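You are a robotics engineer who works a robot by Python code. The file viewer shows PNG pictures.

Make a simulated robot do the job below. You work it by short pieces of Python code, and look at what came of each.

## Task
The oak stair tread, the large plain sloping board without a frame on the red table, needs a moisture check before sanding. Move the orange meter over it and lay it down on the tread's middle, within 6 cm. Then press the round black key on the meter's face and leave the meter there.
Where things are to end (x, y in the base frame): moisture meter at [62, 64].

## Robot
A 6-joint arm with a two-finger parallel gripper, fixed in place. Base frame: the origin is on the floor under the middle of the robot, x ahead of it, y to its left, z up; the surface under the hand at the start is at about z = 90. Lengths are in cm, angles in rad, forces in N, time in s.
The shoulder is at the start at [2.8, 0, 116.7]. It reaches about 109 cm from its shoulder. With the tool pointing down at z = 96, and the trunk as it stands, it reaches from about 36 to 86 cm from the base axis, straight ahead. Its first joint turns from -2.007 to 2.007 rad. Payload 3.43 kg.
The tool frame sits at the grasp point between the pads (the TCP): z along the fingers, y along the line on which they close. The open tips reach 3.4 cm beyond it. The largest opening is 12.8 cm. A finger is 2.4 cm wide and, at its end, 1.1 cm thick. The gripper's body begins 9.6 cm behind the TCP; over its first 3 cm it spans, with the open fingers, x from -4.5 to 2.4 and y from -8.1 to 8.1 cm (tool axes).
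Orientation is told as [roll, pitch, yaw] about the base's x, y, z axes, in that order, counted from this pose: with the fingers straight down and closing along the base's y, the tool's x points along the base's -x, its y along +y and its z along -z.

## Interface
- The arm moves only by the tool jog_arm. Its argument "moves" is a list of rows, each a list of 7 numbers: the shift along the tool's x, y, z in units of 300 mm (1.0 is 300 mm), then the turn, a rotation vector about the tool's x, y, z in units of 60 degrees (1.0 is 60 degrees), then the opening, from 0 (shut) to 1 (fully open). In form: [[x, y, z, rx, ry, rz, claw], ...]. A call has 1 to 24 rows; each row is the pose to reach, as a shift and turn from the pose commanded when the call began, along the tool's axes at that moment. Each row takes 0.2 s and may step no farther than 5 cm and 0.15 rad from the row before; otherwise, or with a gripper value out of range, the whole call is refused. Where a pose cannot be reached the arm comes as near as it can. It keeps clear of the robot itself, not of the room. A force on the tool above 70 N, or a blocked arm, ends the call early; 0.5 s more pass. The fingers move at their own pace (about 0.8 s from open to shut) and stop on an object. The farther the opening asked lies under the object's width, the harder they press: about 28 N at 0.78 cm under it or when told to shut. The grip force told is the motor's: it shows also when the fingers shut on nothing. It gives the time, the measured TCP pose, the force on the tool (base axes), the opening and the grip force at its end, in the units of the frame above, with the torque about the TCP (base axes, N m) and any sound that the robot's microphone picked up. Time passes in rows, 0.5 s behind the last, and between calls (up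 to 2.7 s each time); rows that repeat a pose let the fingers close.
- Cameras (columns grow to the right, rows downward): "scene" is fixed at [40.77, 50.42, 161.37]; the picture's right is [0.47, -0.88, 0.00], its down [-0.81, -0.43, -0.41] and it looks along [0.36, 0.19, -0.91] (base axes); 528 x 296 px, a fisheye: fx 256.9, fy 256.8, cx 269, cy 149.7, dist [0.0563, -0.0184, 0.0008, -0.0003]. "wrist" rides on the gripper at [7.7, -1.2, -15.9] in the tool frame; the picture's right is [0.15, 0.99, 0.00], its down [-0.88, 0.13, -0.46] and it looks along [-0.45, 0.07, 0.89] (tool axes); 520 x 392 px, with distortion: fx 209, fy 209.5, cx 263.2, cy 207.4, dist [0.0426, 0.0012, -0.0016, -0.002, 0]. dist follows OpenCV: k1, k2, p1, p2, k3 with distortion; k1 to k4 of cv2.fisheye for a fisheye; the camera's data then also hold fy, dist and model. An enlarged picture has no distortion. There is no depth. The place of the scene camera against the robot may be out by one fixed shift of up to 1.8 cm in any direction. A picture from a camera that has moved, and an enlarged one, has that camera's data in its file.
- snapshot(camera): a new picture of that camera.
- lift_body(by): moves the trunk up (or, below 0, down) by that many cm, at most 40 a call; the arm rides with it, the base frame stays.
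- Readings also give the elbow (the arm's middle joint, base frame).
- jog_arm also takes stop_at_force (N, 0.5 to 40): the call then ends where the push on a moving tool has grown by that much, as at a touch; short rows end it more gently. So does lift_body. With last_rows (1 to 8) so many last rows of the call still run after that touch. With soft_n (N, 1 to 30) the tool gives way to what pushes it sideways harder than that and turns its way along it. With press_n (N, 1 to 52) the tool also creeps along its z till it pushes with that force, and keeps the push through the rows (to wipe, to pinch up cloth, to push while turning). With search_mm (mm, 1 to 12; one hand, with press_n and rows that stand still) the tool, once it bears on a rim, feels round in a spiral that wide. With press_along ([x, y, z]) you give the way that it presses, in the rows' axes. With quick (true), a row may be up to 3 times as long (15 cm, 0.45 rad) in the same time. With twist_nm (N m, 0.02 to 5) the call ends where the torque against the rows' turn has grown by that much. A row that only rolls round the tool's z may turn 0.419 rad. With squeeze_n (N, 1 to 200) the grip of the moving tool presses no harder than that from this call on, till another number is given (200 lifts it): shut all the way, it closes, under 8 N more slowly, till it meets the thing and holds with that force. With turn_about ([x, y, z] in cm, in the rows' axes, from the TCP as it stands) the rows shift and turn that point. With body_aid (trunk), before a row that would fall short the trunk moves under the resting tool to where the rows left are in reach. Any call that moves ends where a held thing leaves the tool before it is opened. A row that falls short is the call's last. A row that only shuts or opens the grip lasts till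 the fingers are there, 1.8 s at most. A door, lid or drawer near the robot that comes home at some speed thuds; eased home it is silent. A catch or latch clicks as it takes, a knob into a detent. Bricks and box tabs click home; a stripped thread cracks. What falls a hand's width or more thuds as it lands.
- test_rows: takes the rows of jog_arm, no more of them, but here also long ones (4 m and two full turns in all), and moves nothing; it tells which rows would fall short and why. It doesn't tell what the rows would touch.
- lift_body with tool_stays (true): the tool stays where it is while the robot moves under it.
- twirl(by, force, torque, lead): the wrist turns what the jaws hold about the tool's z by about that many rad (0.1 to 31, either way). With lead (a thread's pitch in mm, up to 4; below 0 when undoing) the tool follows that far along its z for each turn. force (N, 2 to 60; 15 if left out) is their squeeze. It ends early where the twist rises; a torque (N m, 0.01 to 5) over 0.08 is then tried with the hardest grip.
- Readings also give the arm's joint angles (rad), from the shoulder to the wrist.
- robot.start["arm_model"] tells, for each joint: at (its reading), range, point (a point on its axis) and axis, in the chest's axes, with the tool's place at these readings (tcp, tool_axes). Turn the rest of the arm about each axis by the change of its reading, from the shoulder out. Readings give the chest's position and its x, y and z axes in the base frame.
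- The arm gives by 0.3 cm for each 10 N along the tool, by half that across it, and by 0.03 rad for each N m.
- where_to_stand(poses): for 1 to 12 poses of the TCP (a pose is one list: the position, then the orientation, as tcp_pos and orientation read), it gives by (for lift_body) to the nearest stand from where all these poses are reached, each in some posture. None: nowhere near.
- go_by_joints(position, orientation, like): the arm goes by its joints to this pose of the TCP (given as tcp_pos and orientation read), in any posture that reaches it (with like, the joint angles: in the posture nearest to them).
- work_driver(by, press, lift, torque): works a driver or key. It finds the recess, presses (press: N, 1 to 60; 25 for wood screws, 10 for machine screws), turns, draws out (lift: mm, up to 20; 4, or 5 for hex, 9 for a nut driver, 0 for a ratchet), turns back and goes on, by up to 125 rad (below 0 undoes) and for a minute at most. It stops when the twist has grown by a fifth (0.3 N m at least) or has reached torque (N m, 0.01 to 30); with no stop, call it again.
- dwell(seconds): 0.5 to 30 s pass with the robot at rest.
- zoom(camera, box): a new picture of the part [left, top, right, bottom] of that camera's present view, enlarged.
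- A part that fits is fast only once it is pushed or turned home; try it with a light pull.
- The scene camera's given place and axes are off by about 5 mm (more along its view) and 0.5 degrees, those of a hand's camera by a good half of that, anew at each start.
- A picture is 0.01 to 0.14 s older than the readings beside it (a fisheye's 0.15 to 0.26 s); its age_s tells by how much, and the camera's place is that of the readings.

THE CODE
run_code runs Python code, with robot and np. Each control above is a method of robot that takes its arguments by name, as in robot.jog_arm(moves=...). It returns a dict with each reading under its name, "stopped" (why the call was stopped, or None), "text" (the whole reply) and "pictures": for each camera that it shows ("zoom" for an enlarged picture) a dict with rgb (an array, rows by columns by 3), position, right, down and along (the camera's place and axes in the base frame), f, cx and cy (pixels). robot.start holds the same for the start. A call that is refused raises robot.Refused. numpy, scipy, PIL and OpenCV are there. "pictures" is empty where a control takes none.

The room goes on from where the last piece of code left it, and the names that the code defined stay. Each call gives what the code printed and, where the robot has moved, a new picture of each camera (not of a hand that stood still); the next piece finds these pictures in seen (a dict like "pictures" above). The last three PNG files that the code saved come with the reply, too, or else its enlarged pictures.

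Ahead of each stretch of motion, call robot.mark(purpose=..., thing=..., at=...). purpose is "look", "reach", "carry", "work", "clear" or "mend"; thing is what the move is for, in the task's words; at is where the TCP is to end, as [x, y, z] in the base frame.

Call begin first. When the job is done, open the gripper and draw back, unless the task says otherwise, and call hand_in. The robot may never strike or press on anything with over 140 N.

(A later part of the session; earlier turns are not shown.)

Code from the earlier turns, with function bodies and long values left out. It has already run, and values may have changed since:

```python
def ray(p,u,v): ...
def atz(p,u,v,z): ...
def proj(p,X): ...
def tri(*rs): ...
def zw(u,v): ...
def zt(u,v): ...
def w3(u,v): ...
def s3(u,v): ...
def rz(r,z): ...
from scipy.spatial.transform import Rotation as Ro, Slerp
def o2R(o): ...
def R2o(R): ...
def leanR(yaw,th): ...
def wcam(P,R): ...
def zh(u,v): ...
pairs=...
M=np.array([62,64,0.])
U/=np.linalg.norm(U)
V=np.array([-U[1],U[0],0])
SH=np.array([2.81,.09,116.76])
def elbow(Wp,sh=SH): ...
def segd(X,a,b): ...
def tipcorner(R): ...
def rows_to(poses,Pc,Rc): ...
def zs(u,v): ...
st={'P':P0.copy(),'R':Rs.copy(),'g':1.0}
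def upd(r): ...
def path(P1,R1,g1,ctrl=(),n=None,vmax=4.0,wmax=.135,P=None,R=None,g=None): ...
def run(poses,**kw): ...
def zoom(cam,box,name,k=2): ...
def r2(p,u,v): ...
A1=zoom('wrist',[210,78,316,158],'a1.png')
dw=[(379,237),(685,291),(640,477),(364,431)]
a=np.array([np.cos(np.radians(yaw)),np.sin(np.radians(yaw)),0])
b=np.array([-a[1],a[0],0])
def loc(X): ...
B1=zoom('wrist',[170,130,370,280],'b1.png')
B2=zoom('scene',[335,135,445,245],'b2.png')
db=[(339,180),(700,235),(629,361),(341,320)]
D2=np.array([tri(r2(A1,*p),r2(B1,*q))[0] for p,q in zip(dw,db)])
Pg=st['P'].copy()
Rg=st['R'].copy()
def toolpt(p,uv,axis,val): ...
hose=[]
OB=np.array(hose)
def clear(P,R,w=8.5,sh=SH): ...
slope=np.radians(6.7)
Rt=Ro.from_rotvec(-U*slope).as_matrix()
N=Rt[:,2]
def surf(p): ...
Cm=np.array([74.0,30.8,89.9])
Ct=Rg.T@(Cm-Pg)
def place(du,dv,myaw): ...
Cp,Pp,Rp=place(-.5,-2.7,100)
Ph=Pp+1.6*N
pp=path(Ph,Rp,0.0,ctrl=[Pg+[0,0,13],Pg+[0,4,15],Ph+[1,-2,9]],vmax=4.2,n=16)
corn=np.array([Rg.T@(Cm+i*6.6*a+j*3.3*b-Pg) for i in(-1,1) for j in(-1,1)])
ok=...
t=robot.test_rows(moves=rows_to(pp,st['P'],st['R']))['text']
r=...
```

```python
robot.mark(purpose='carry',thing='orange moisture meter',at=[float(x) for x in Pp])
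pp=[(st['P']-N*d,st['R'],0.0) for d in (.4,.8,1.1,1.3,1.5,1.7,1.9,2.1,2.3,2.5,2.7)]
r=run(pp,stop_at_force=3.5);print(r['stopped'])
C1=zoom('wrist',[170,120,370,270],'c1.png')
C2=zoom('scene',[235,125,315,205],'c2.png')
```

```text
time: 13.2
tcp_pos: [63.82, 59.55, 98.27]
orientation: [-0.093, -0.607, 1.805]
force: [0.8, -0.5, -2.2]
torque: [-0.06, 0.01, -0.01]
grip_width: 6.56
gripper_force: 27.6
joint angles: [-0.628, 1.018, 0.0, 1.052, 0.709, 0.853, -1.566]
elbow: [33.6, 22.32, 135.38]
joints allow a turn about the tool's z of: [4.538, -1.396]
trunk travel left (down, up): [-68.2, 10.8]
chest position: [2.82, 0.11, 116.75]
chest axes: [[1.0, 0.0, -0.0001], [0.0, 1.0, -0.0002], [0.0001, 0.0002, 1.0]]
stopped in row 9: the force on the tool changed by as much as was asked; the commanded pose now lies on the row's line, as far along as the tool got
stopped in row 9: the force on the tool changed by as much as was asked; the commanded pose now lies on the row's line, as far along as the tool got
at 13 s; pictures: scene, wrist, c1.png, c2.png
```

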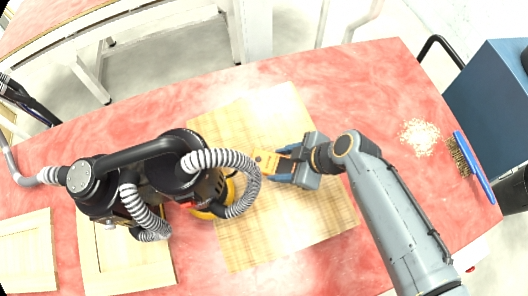

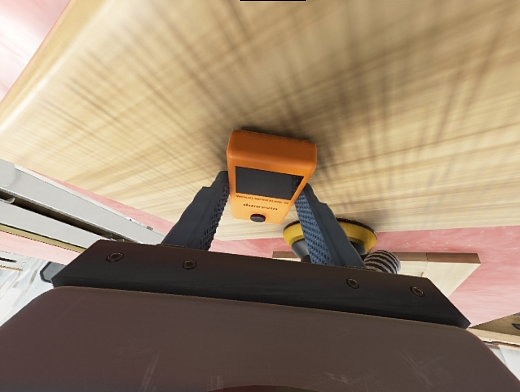

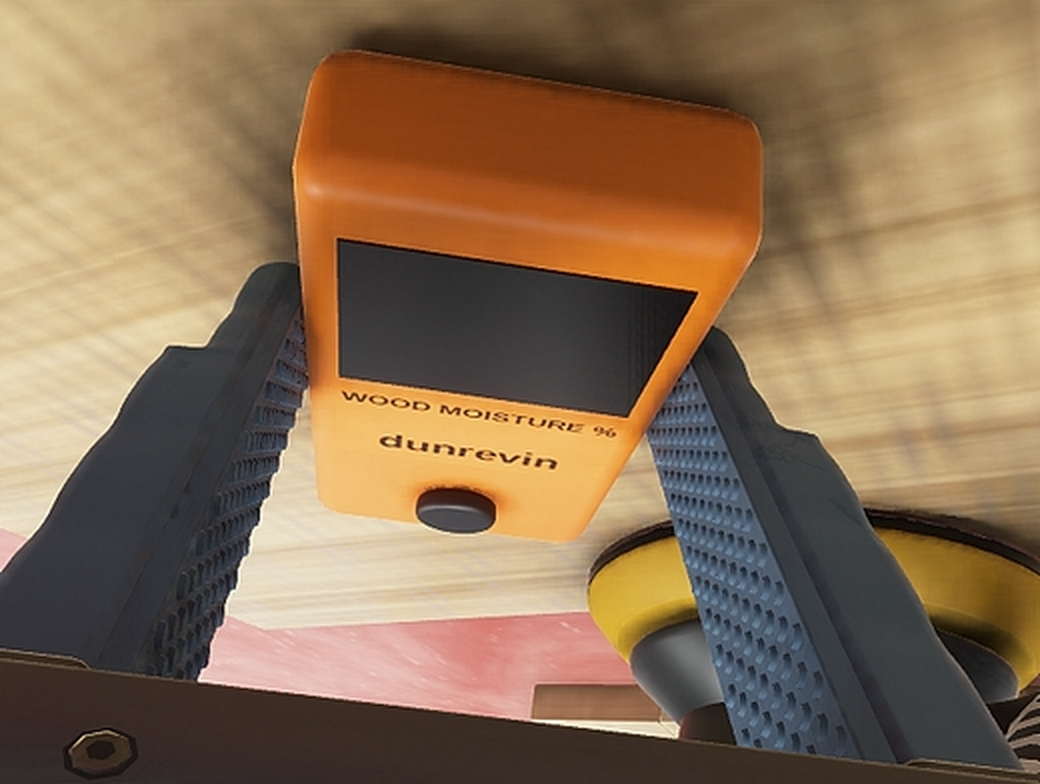

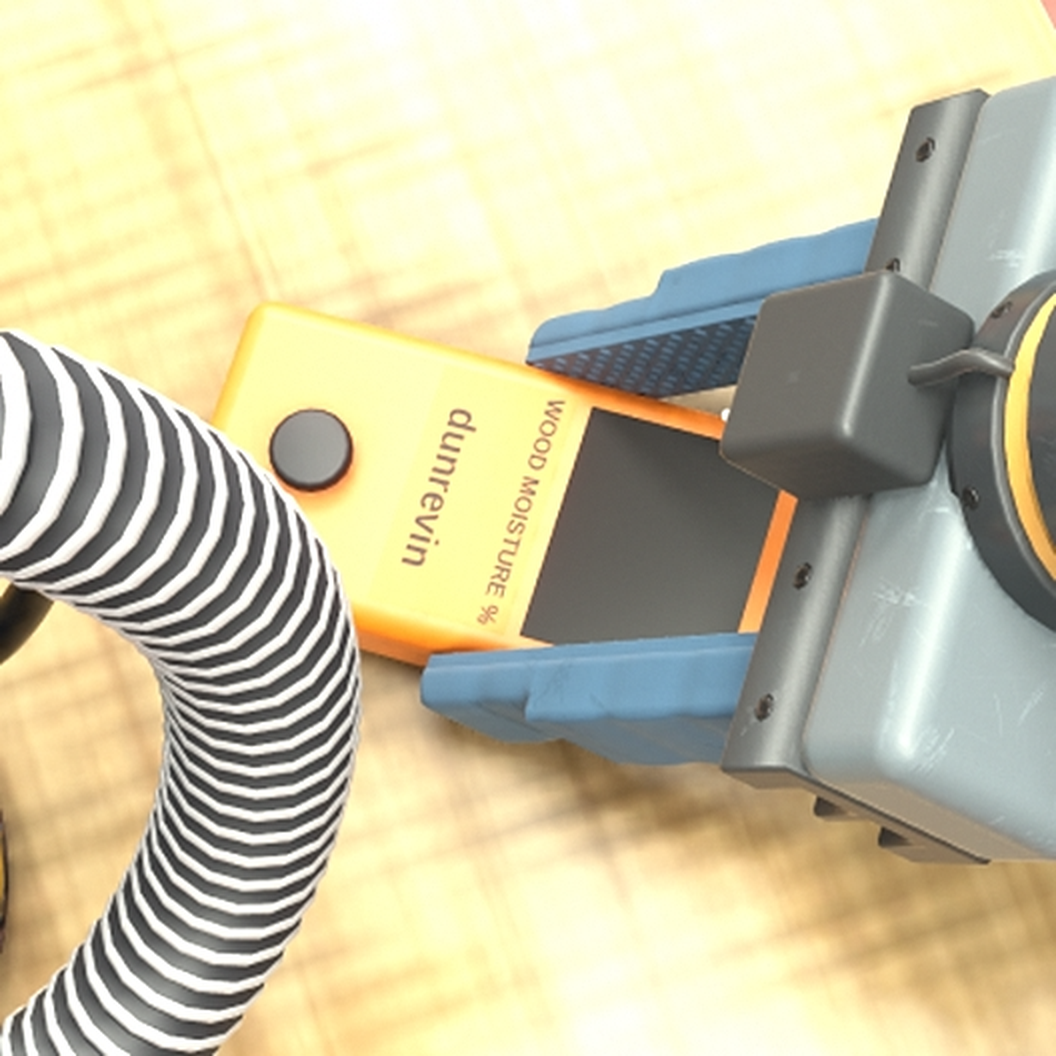

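```python
Pd,Rd=st['P'].copy(),st['R'].copy()
Kt=Rg.T@(np.array([74.84,34.92,92.97])-Pg)+[0,-.05,0];K=Pd+Rd@Kt;print('key by grasp',K,'by cameras',tri(r2(C1,455,517),r2(C2,311,448)))
def rollR(yw,th,roll): return Rt@leanR(yw,th)@Ro.from_rotvec([0,0,-np.radians(roll)]).as_matrix()
Rk=rollR(110,40,25);tc=tipcorner(Rk)*[1,.75,1];print(tc)
Pk=K-Rk@tc;Phk=Pk+1.3*N
go=0.65
pp=[(Pd,Rd,go),(Pd+.8*N,Rd,go),(Pd+2.2*N,Rd,go),(Pd+3.6*N,Rd,go)]
p2=path(Phk,Rk,0.0,ctrl=[Pd+5.4*N,Phk+1.6*N],P=Pd+3.6*N,R=Rd,g=go,n=7)
pp+=p2
for P,R,g in pp:
    tips=np.array([[x,y*(g*6.4+.8),3.4] for x in(-1.2,1.2) for y in(-1,1)])@R.T+P
    tips2=np.array([[x,y*(go*6.4+.8),3.4] for x in(-1.2,1.2) for y in(-1,1)])@R.T+P
    c,rr=clear(P,R,g*12.8);c2,_=clear(P,R,go*12.8);print(P,round(g,2),round(((tips-K)@N).min(),2),round(((tips2-K)@N).min(),2),round(c.min(),1),round(c2.min(),1),round(rr,1))
t=robot.test_rows(moves=rows_to(pp+[(Pk-.8*N,Rk,0)],st['P'],st['R']))['text'];print(t)
if t.startswith('every'):
    robot.mark(purpose='clear',thing='orange moisture meter',at=[float(x) for x in Pd])
    r=robot.jog_arm(moves=[[0,0,0,0,0,0,go]]);st['g']=go;upd(r)
    robot.mark(purpose='reach',thing="round black key on the meter's face",at=[float(x) for x in Phk])
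    r=run(pp[1:])
    E1=zoom('wrist',[200,130,330,228],'e1.png')
    E2=zoom('scene',[235,125,315,205],'e2.png')
```

```text
key by grasp [62.69 66.17 96.66] by cameras (array([62.61, 65.27, 97.02]), [0.35, 0.35])
[1.2  0.83 3.4 ]
[63.82 59.55 98.27] 0.65 -2.41 -2.41 4.7 4.7 76.7
[63.75 59.61 99.06] 0.65 -1.61 -1.61 4.3 4.3 76.7
[ 63.63  59.72 100.45] 0.65 -0.21 -0.21 3.7 3.7 76.7
[ 63.51  59.83 101.85] 0.65 1.19 1.19 3.1 3.1 76.8
[ 63.47  59.93 102.17] 0.61 1.45 1.44 3.3 3.1 77.0
[ 63.37  60.5  102.66] 0.52 1.85 1.8 3.5 2.9 77.6
[ 63.17  61.96 102.98] 0.39 2.18 1.99 3.6 2.5 78.9
[ 62.99  63.67 102.87] 0.26 2.2 1.77 3.0 2.4 80.3
[ 62.86  65.07 102.39] 0.13 1.91 1.17 3.1 2.4 81.6
[ 62.85  65.56 101.88] 0.04 1.54 0.55 3.3 2.7 82.3
[ 62.86  65.62 101.58] 0.0 1.31 0.18 3.5 3.0 82.5
every row is in reach
time: 13.9
tcp_pos: [63.83, 59.57, 98.26]
orientation: [-0.093, -0.607, 1.805]
force: [-0.2, 0.4, -1.3]
mean force: [-0.07, 0.01, -0.42]
torque: [-0.01, 0.01, -0.01]
grip_width: 8.34
gripper_force: 0.0
joint angles: [-0.63, 1.019, 0.0, 1.051, 0.707, 0.853, -1.564]
elbow: [33.46, 22.44, 135.36]
joints allow a turn about the tool's z of: [4.538, -1.396]
trunk travel left (down, up): [-68.2, 10.8]
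chest position: [2.81, 0.1, 116.75]
chest axes: [[1.0, -0.0001, 0.0], [0.0001, 1.0, -0.0001], [0.0, 0.0001, 1.0]]
time: 16.4
tcp_pos: [62.86, 65.7, 101.51]
orientation: [-0.336, -0.503, 2.46]
force: [0.4, -0.6, 0.1]
torque: [-0.01, -0.02, -0.01]
grip_width: 0.0
gripper_force: 21.7
joint angles: [-0.684, 1.19, 0.0, 0.625, 0.6, 1.133, -1.895]
elbow: [34.41, 25.62, 128.37]
joints allow a turn about the tool's z of: [4.887, -1.047]
trunk travel left (down, up): [-68.2, 10.8]
chest position: [2.81, 0.11, 116.75]
chest axes: [[1.0, 0.0, 0.0], [0.0, 1.0, -0.0002], [0.0, 0.0002, 1.0]]
at 16 s; pictures: scene, wrist, e1.png, e2.png
```

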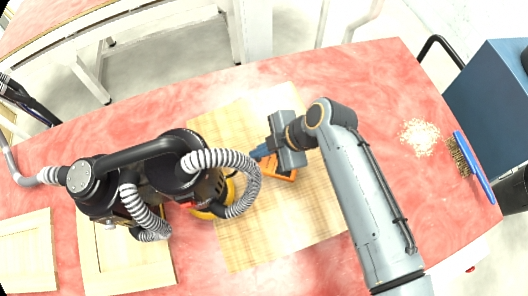

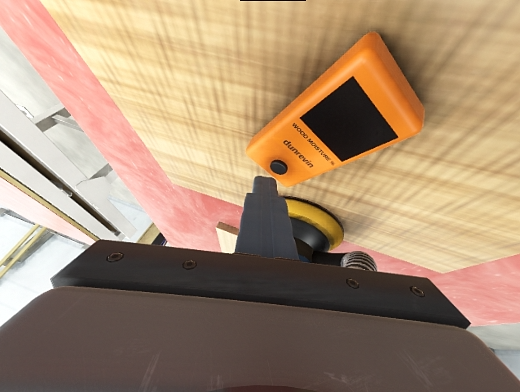

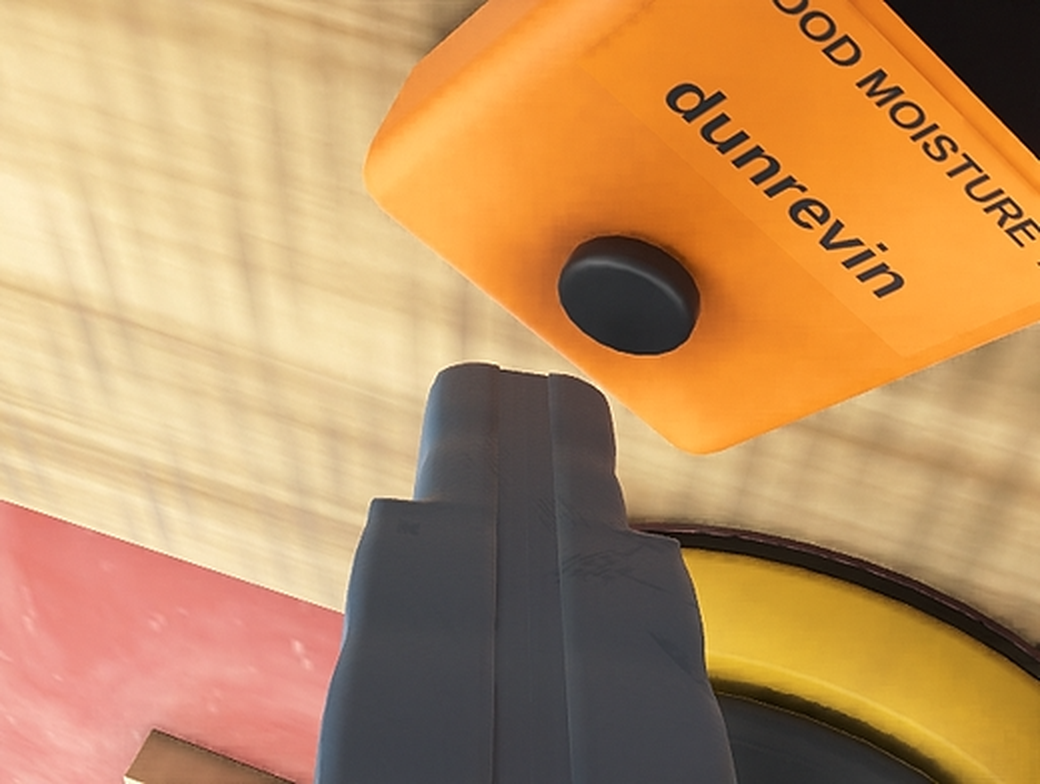

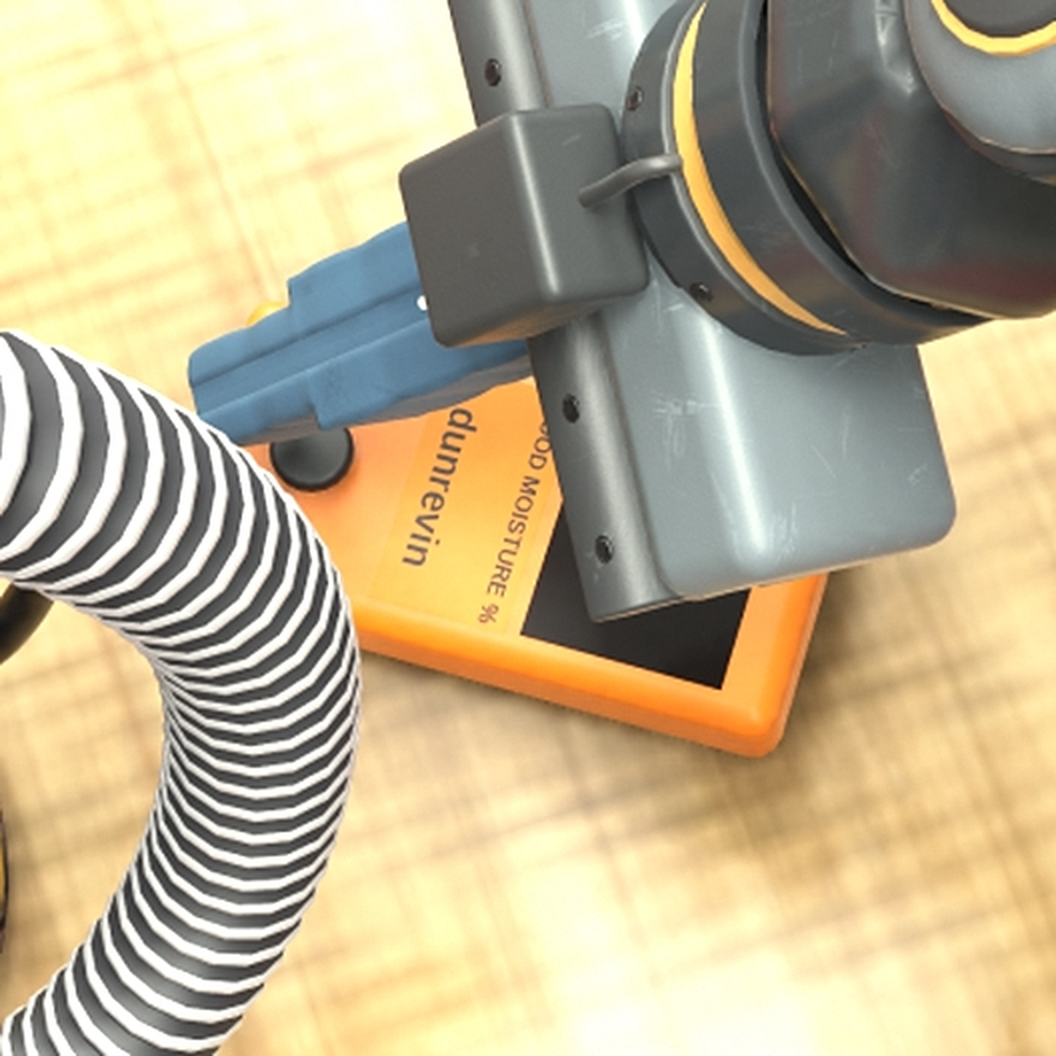

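```python
P,R=st['P'],st['R']
K2,e=tri(r2(C1,455,517),r2(E1,625,306));print(K2,e,K)
o,d=r2(E1,625,306);Kp=o+d*((K-o)@N)/(d@N);print('key on plane',Kp)
# key width gives the range
def angw(p,a_,b_): return np.arccos(r2(p,*a_)[1]@r2(p,*b_)[1])
print('dia',angw(A1,(428,652),(513,654))*np.linalg.norm(np.array([74.84,34.92,92.97])-A1['position']),angw(C1,(415,508),(496,515))*np.linalg.norm(K-C1['position']),angw(E1,(563,270),(697,322))*np.linalg.norm(K-E1['position']))
o,d=r2(E1,592,383);o=R.T@(o-P);d=R.T@d;tip=o+d*(3.4-o[2])/d[2];print('tip in tool',tip)
T=P+R@tip
for KK in(K,K2,Kp):
    dd=KK-T;print(dd@N,dd-N*(dd@N))
```

```text
[62.76 66.17 96.78] [0.01, 0.01] [62.69 66.17 96.66]
key on plane [62.7  66.27 96.65]
dia 1.7783041790284826 1.8071672673883694 1.7781160865979675
tip in tool [1.19 0.82 3.4 ]
-1.2461043480978924 [ 0.   -0.1   0.01]
-1.1341983105356133 [ 0.08 -0.11  0.02]
-1.2461043480978888 [ 0.01 -0.    0.  ]
at 16 s; pictures: none, as the robot has not moved
```

```python
robot.mark(purpose='work',thing="round black key on the meter's face",at=[float(x) for x in P-1.5*N])
ds_=[.4,.8,1.05,1.2,1.35,1.5,1.62,1.74,1.86,1.98,2.1, 1.4,0.3]
r=run([(P-N*d,R,0.0) for d in ds_],stop_at_force=7,last_rows=2);print(r['stopped'])
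F1=zoom('wrist',[230,25,440,200],'f1.png')
F2=zoom('scene',[235,125,315,205],'f2.png')
```

```text
time: 19.6
tcp_pos: [62.8, 65.74, 101.94]
orientation: [-0.336, -0.503, 2.46]
force: [-0.2, -0.2, 0.3]
torque: [0.0, -0.01, -0.01]
grip_width: 0.0
gripper_force: 21.1
joint angles: [-0.686, 1.183, 0.0, 0.628, 0.599, 1.133, -1.892]
elbow: [34.17, 25.63, 128.83]
joints allow a turn about the tool's z of: [4.887, -1.047]
a touch in row 10; it went on from row 12
trunk travel left (down, up): [-68.2, 10.8]
chest position: [2.81, 0.11, 116.75]
chest axes: [[1.0, -0.0001, -0.0001], [0.0001, 1.0, -0.0002], [0.0001, 0.0002, 1.0]]
heard: click
None
at 20 s; pictures: scene, wrist, f1.png, f2.png
```

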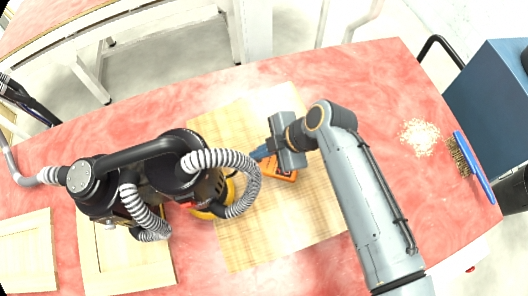

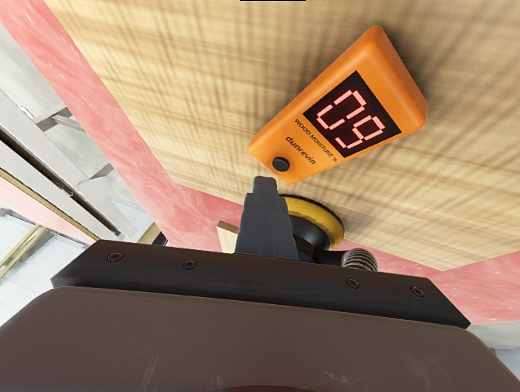

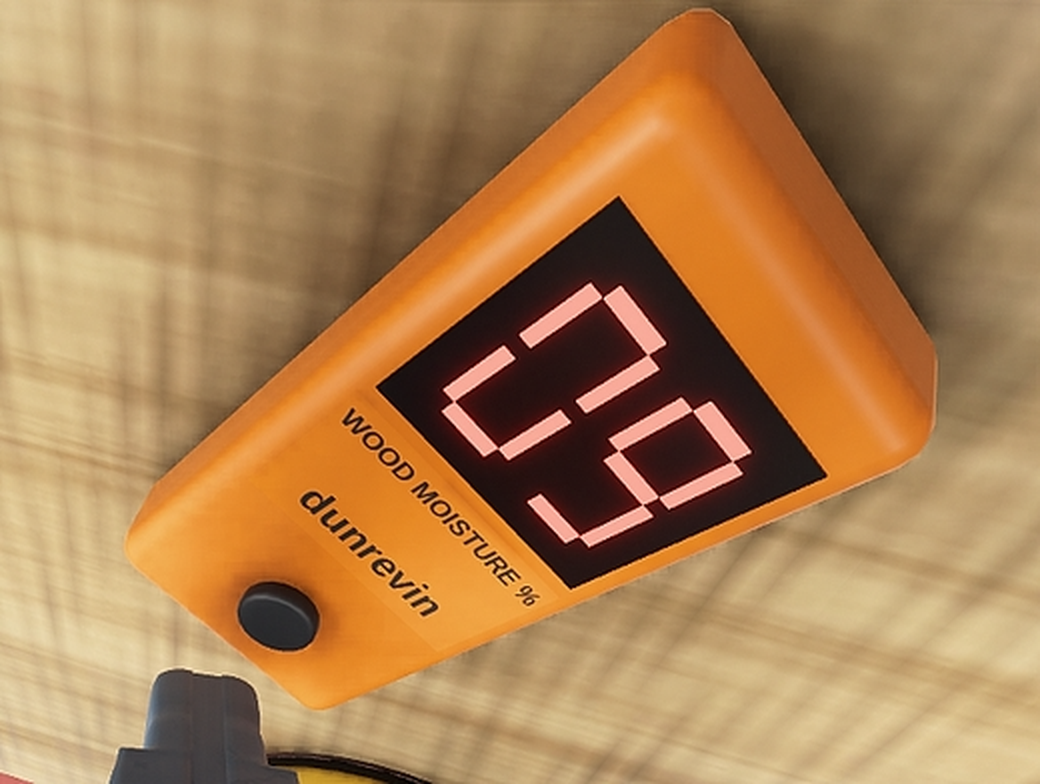

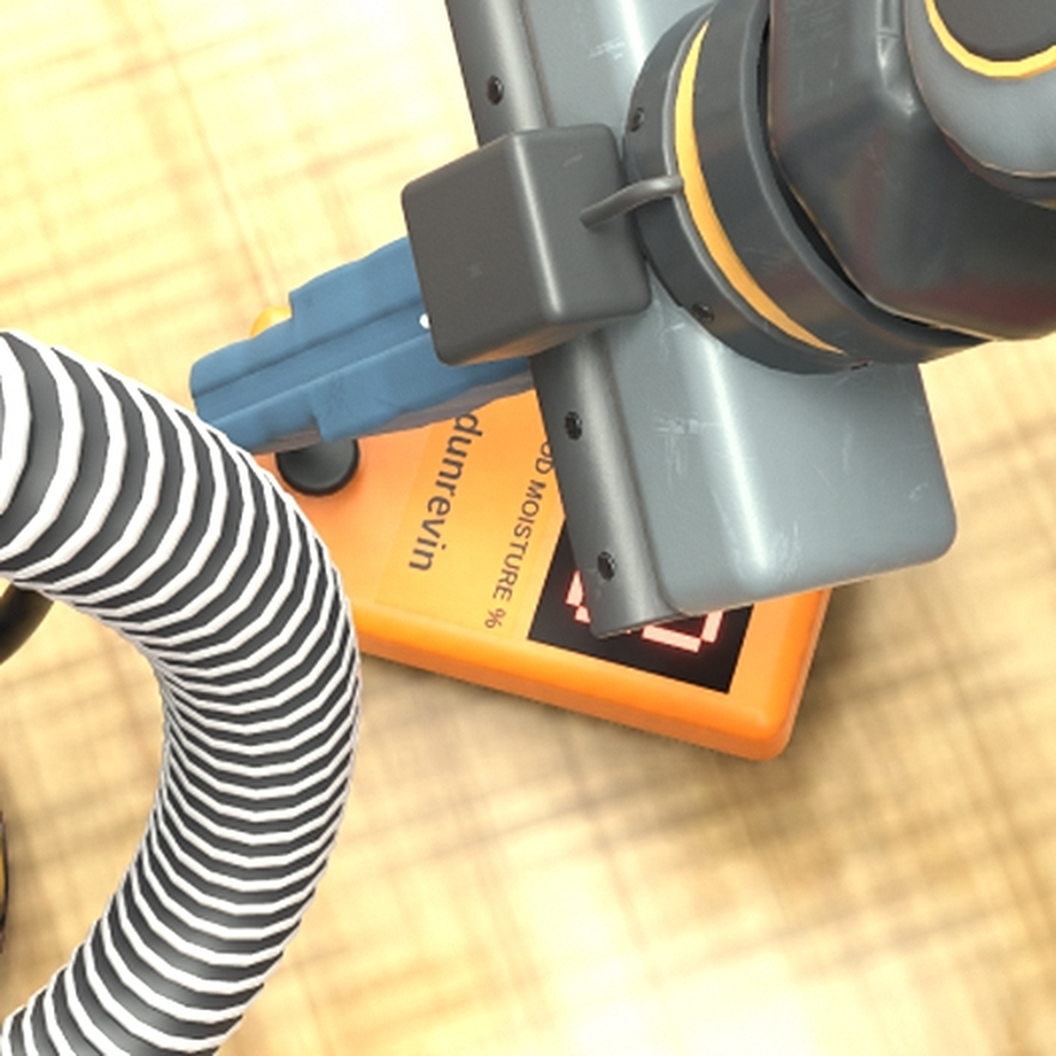

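```python
P,R=st['P'],st['R']
Pe=np.array([70.,45,113])
pp=path(Pe,R,1.0,ctrl=[P+[3,-9,2]],vmax=3.8)
n=len(pp);pp=[(p,r_,float(np.clip((i-1)/(n-3),0,1))) for i,(p,r_,g) in enumerate(pp)]
ok=True
for p,r_,g in pp:
    tips=np.array([[x,y*(g*6.4+1.1),3.4] for x in(-1.2,1.2) for y in(-1,1)])@r_.T+p
    c,rr=clear(p,r_,g*12.8);h=((tips-K)@N).min();print(p,round(g,2),round(h,1),round(c.min(),1),round(rr,1))
    ok&=bool(h>1.2 and c.min()>2.8)
t=robot.test_rows(moves=rows_to(pp,P,R))['text'];print(t,ok)
if ok and t.startswith('every'):
    robot.mark(purpose='clear',thing='orange moisture meter',at=[float(x) for x in Pe])
    r=run(pp)
    G1=zoom('scene',[170,70,380,285],'g1.png')
```

```text
[ 63.05  64.99 102.12] 0.0 1.7 3.8 82.2
[ 63.57  63.45 102.55] 0.0 2.0 4.7 81.6
[ 64.38  61.07 103.38] 0.14 2.3 6.3 80.9
[ 65.22  58.6  104.43] 0.29 2.8 7.2 80.3
[ 66.1   56.05 105.7 ] 0.43 3.5 8.3 79.8
[ 67.02  53.42 107.2 ] 0.57 4.5 10.2 79.4
[ 67.98  50.7  108.91] 0.71 5.7 12.5 79.2
[ 68.97  47.89 110.85] 0.86 7.0 15.2 79.1
[ 69.65  45.97 112.26] 1.0 8.0 17.1 79.2
[ 70.  45. 113.] 1.0 8.6 18.1 79.3
every row is in reach True
time: 22.1
tcp_pos: [70.22, 44.95, 113.1]
orientation: [-0.336, -0.506, 2.461]
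force: [-1.5, -0.5, -0.4]
torque: [0.03, 0.03, 0.03]
grip_width: 12.78
gripper_force: 0.2
joint angles: [-0.414, 0.916, 0.0, 0.878, 0.616, 1.304, -2.112]
elbow: [35.63, 14.7, 139.05]
joints allow a turn about the tool's z of: [5.061, -0.873]
trunk travel left (down, up): [-68.2, 10.8]
chest position: [2.82, 0.11, 116.75]
chest axes: [[1.0, 0.0001, -0.0001], [-0.0001, 1.0, -0.0001], [0.0001, 0.0001, 1.0]]
at 22 s; pictures: scene, wrist, g1.png
```

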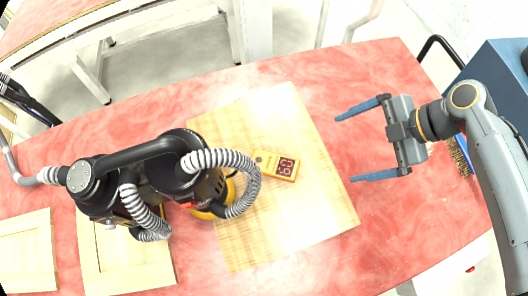

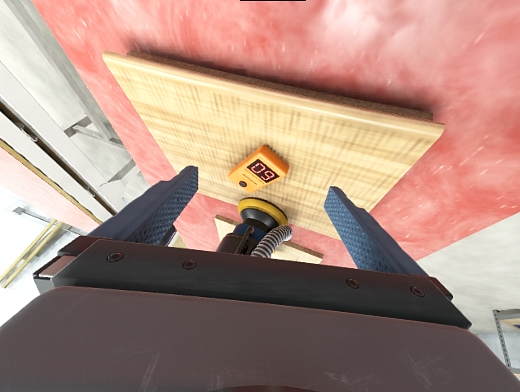

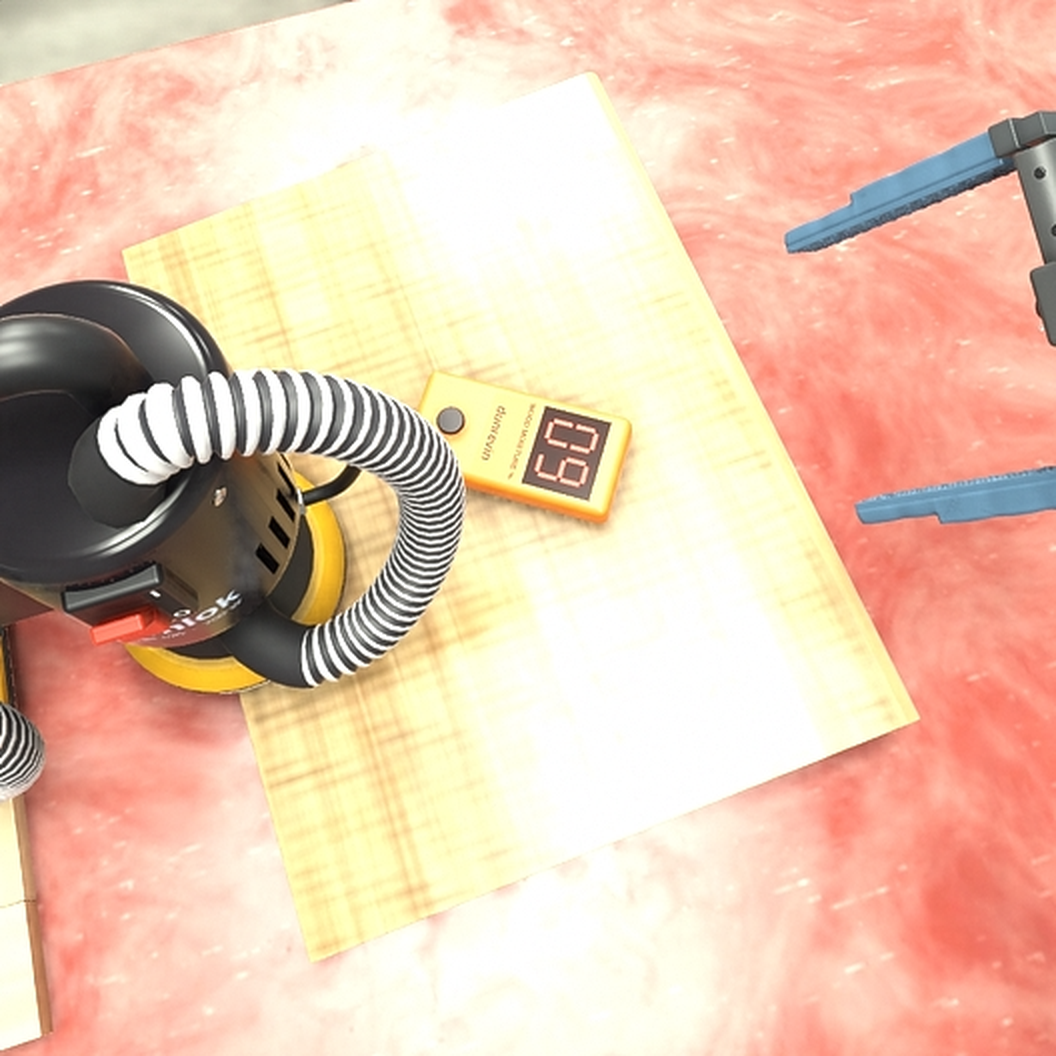

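```python
def onpl(r_,X0): return r_[0]+r_[1]*((X0-r_[0])@N)/(r_[1]@N)
for nm,p,k,cs in (('scene',G1,(451,420),[(547,406),(611,421),(588,500),(523,484)]),('wrist',F1,(276,622),[(620,196),(828,475),(571,589),(375,387)])):
    kk=onpl(r2(p,*k),K);dc=np.mean([onpl(r2(p,*c),K-.4*N) for c in cs],0)
    c=dc+(kk-dc)*3.45/7.55-1.5*N;print(nm,c,np.linalg.norm(c[:2]-[62,64]))
```

```text
scene [63.24 60.89 95.39] 3.352357730933857
wrist [63.53 61.82 95.34] 2.6651028504807948
at 22 s; pictures: none, as the robot has not moved
```

Request:
hand_in()

```text
Handed in.
```

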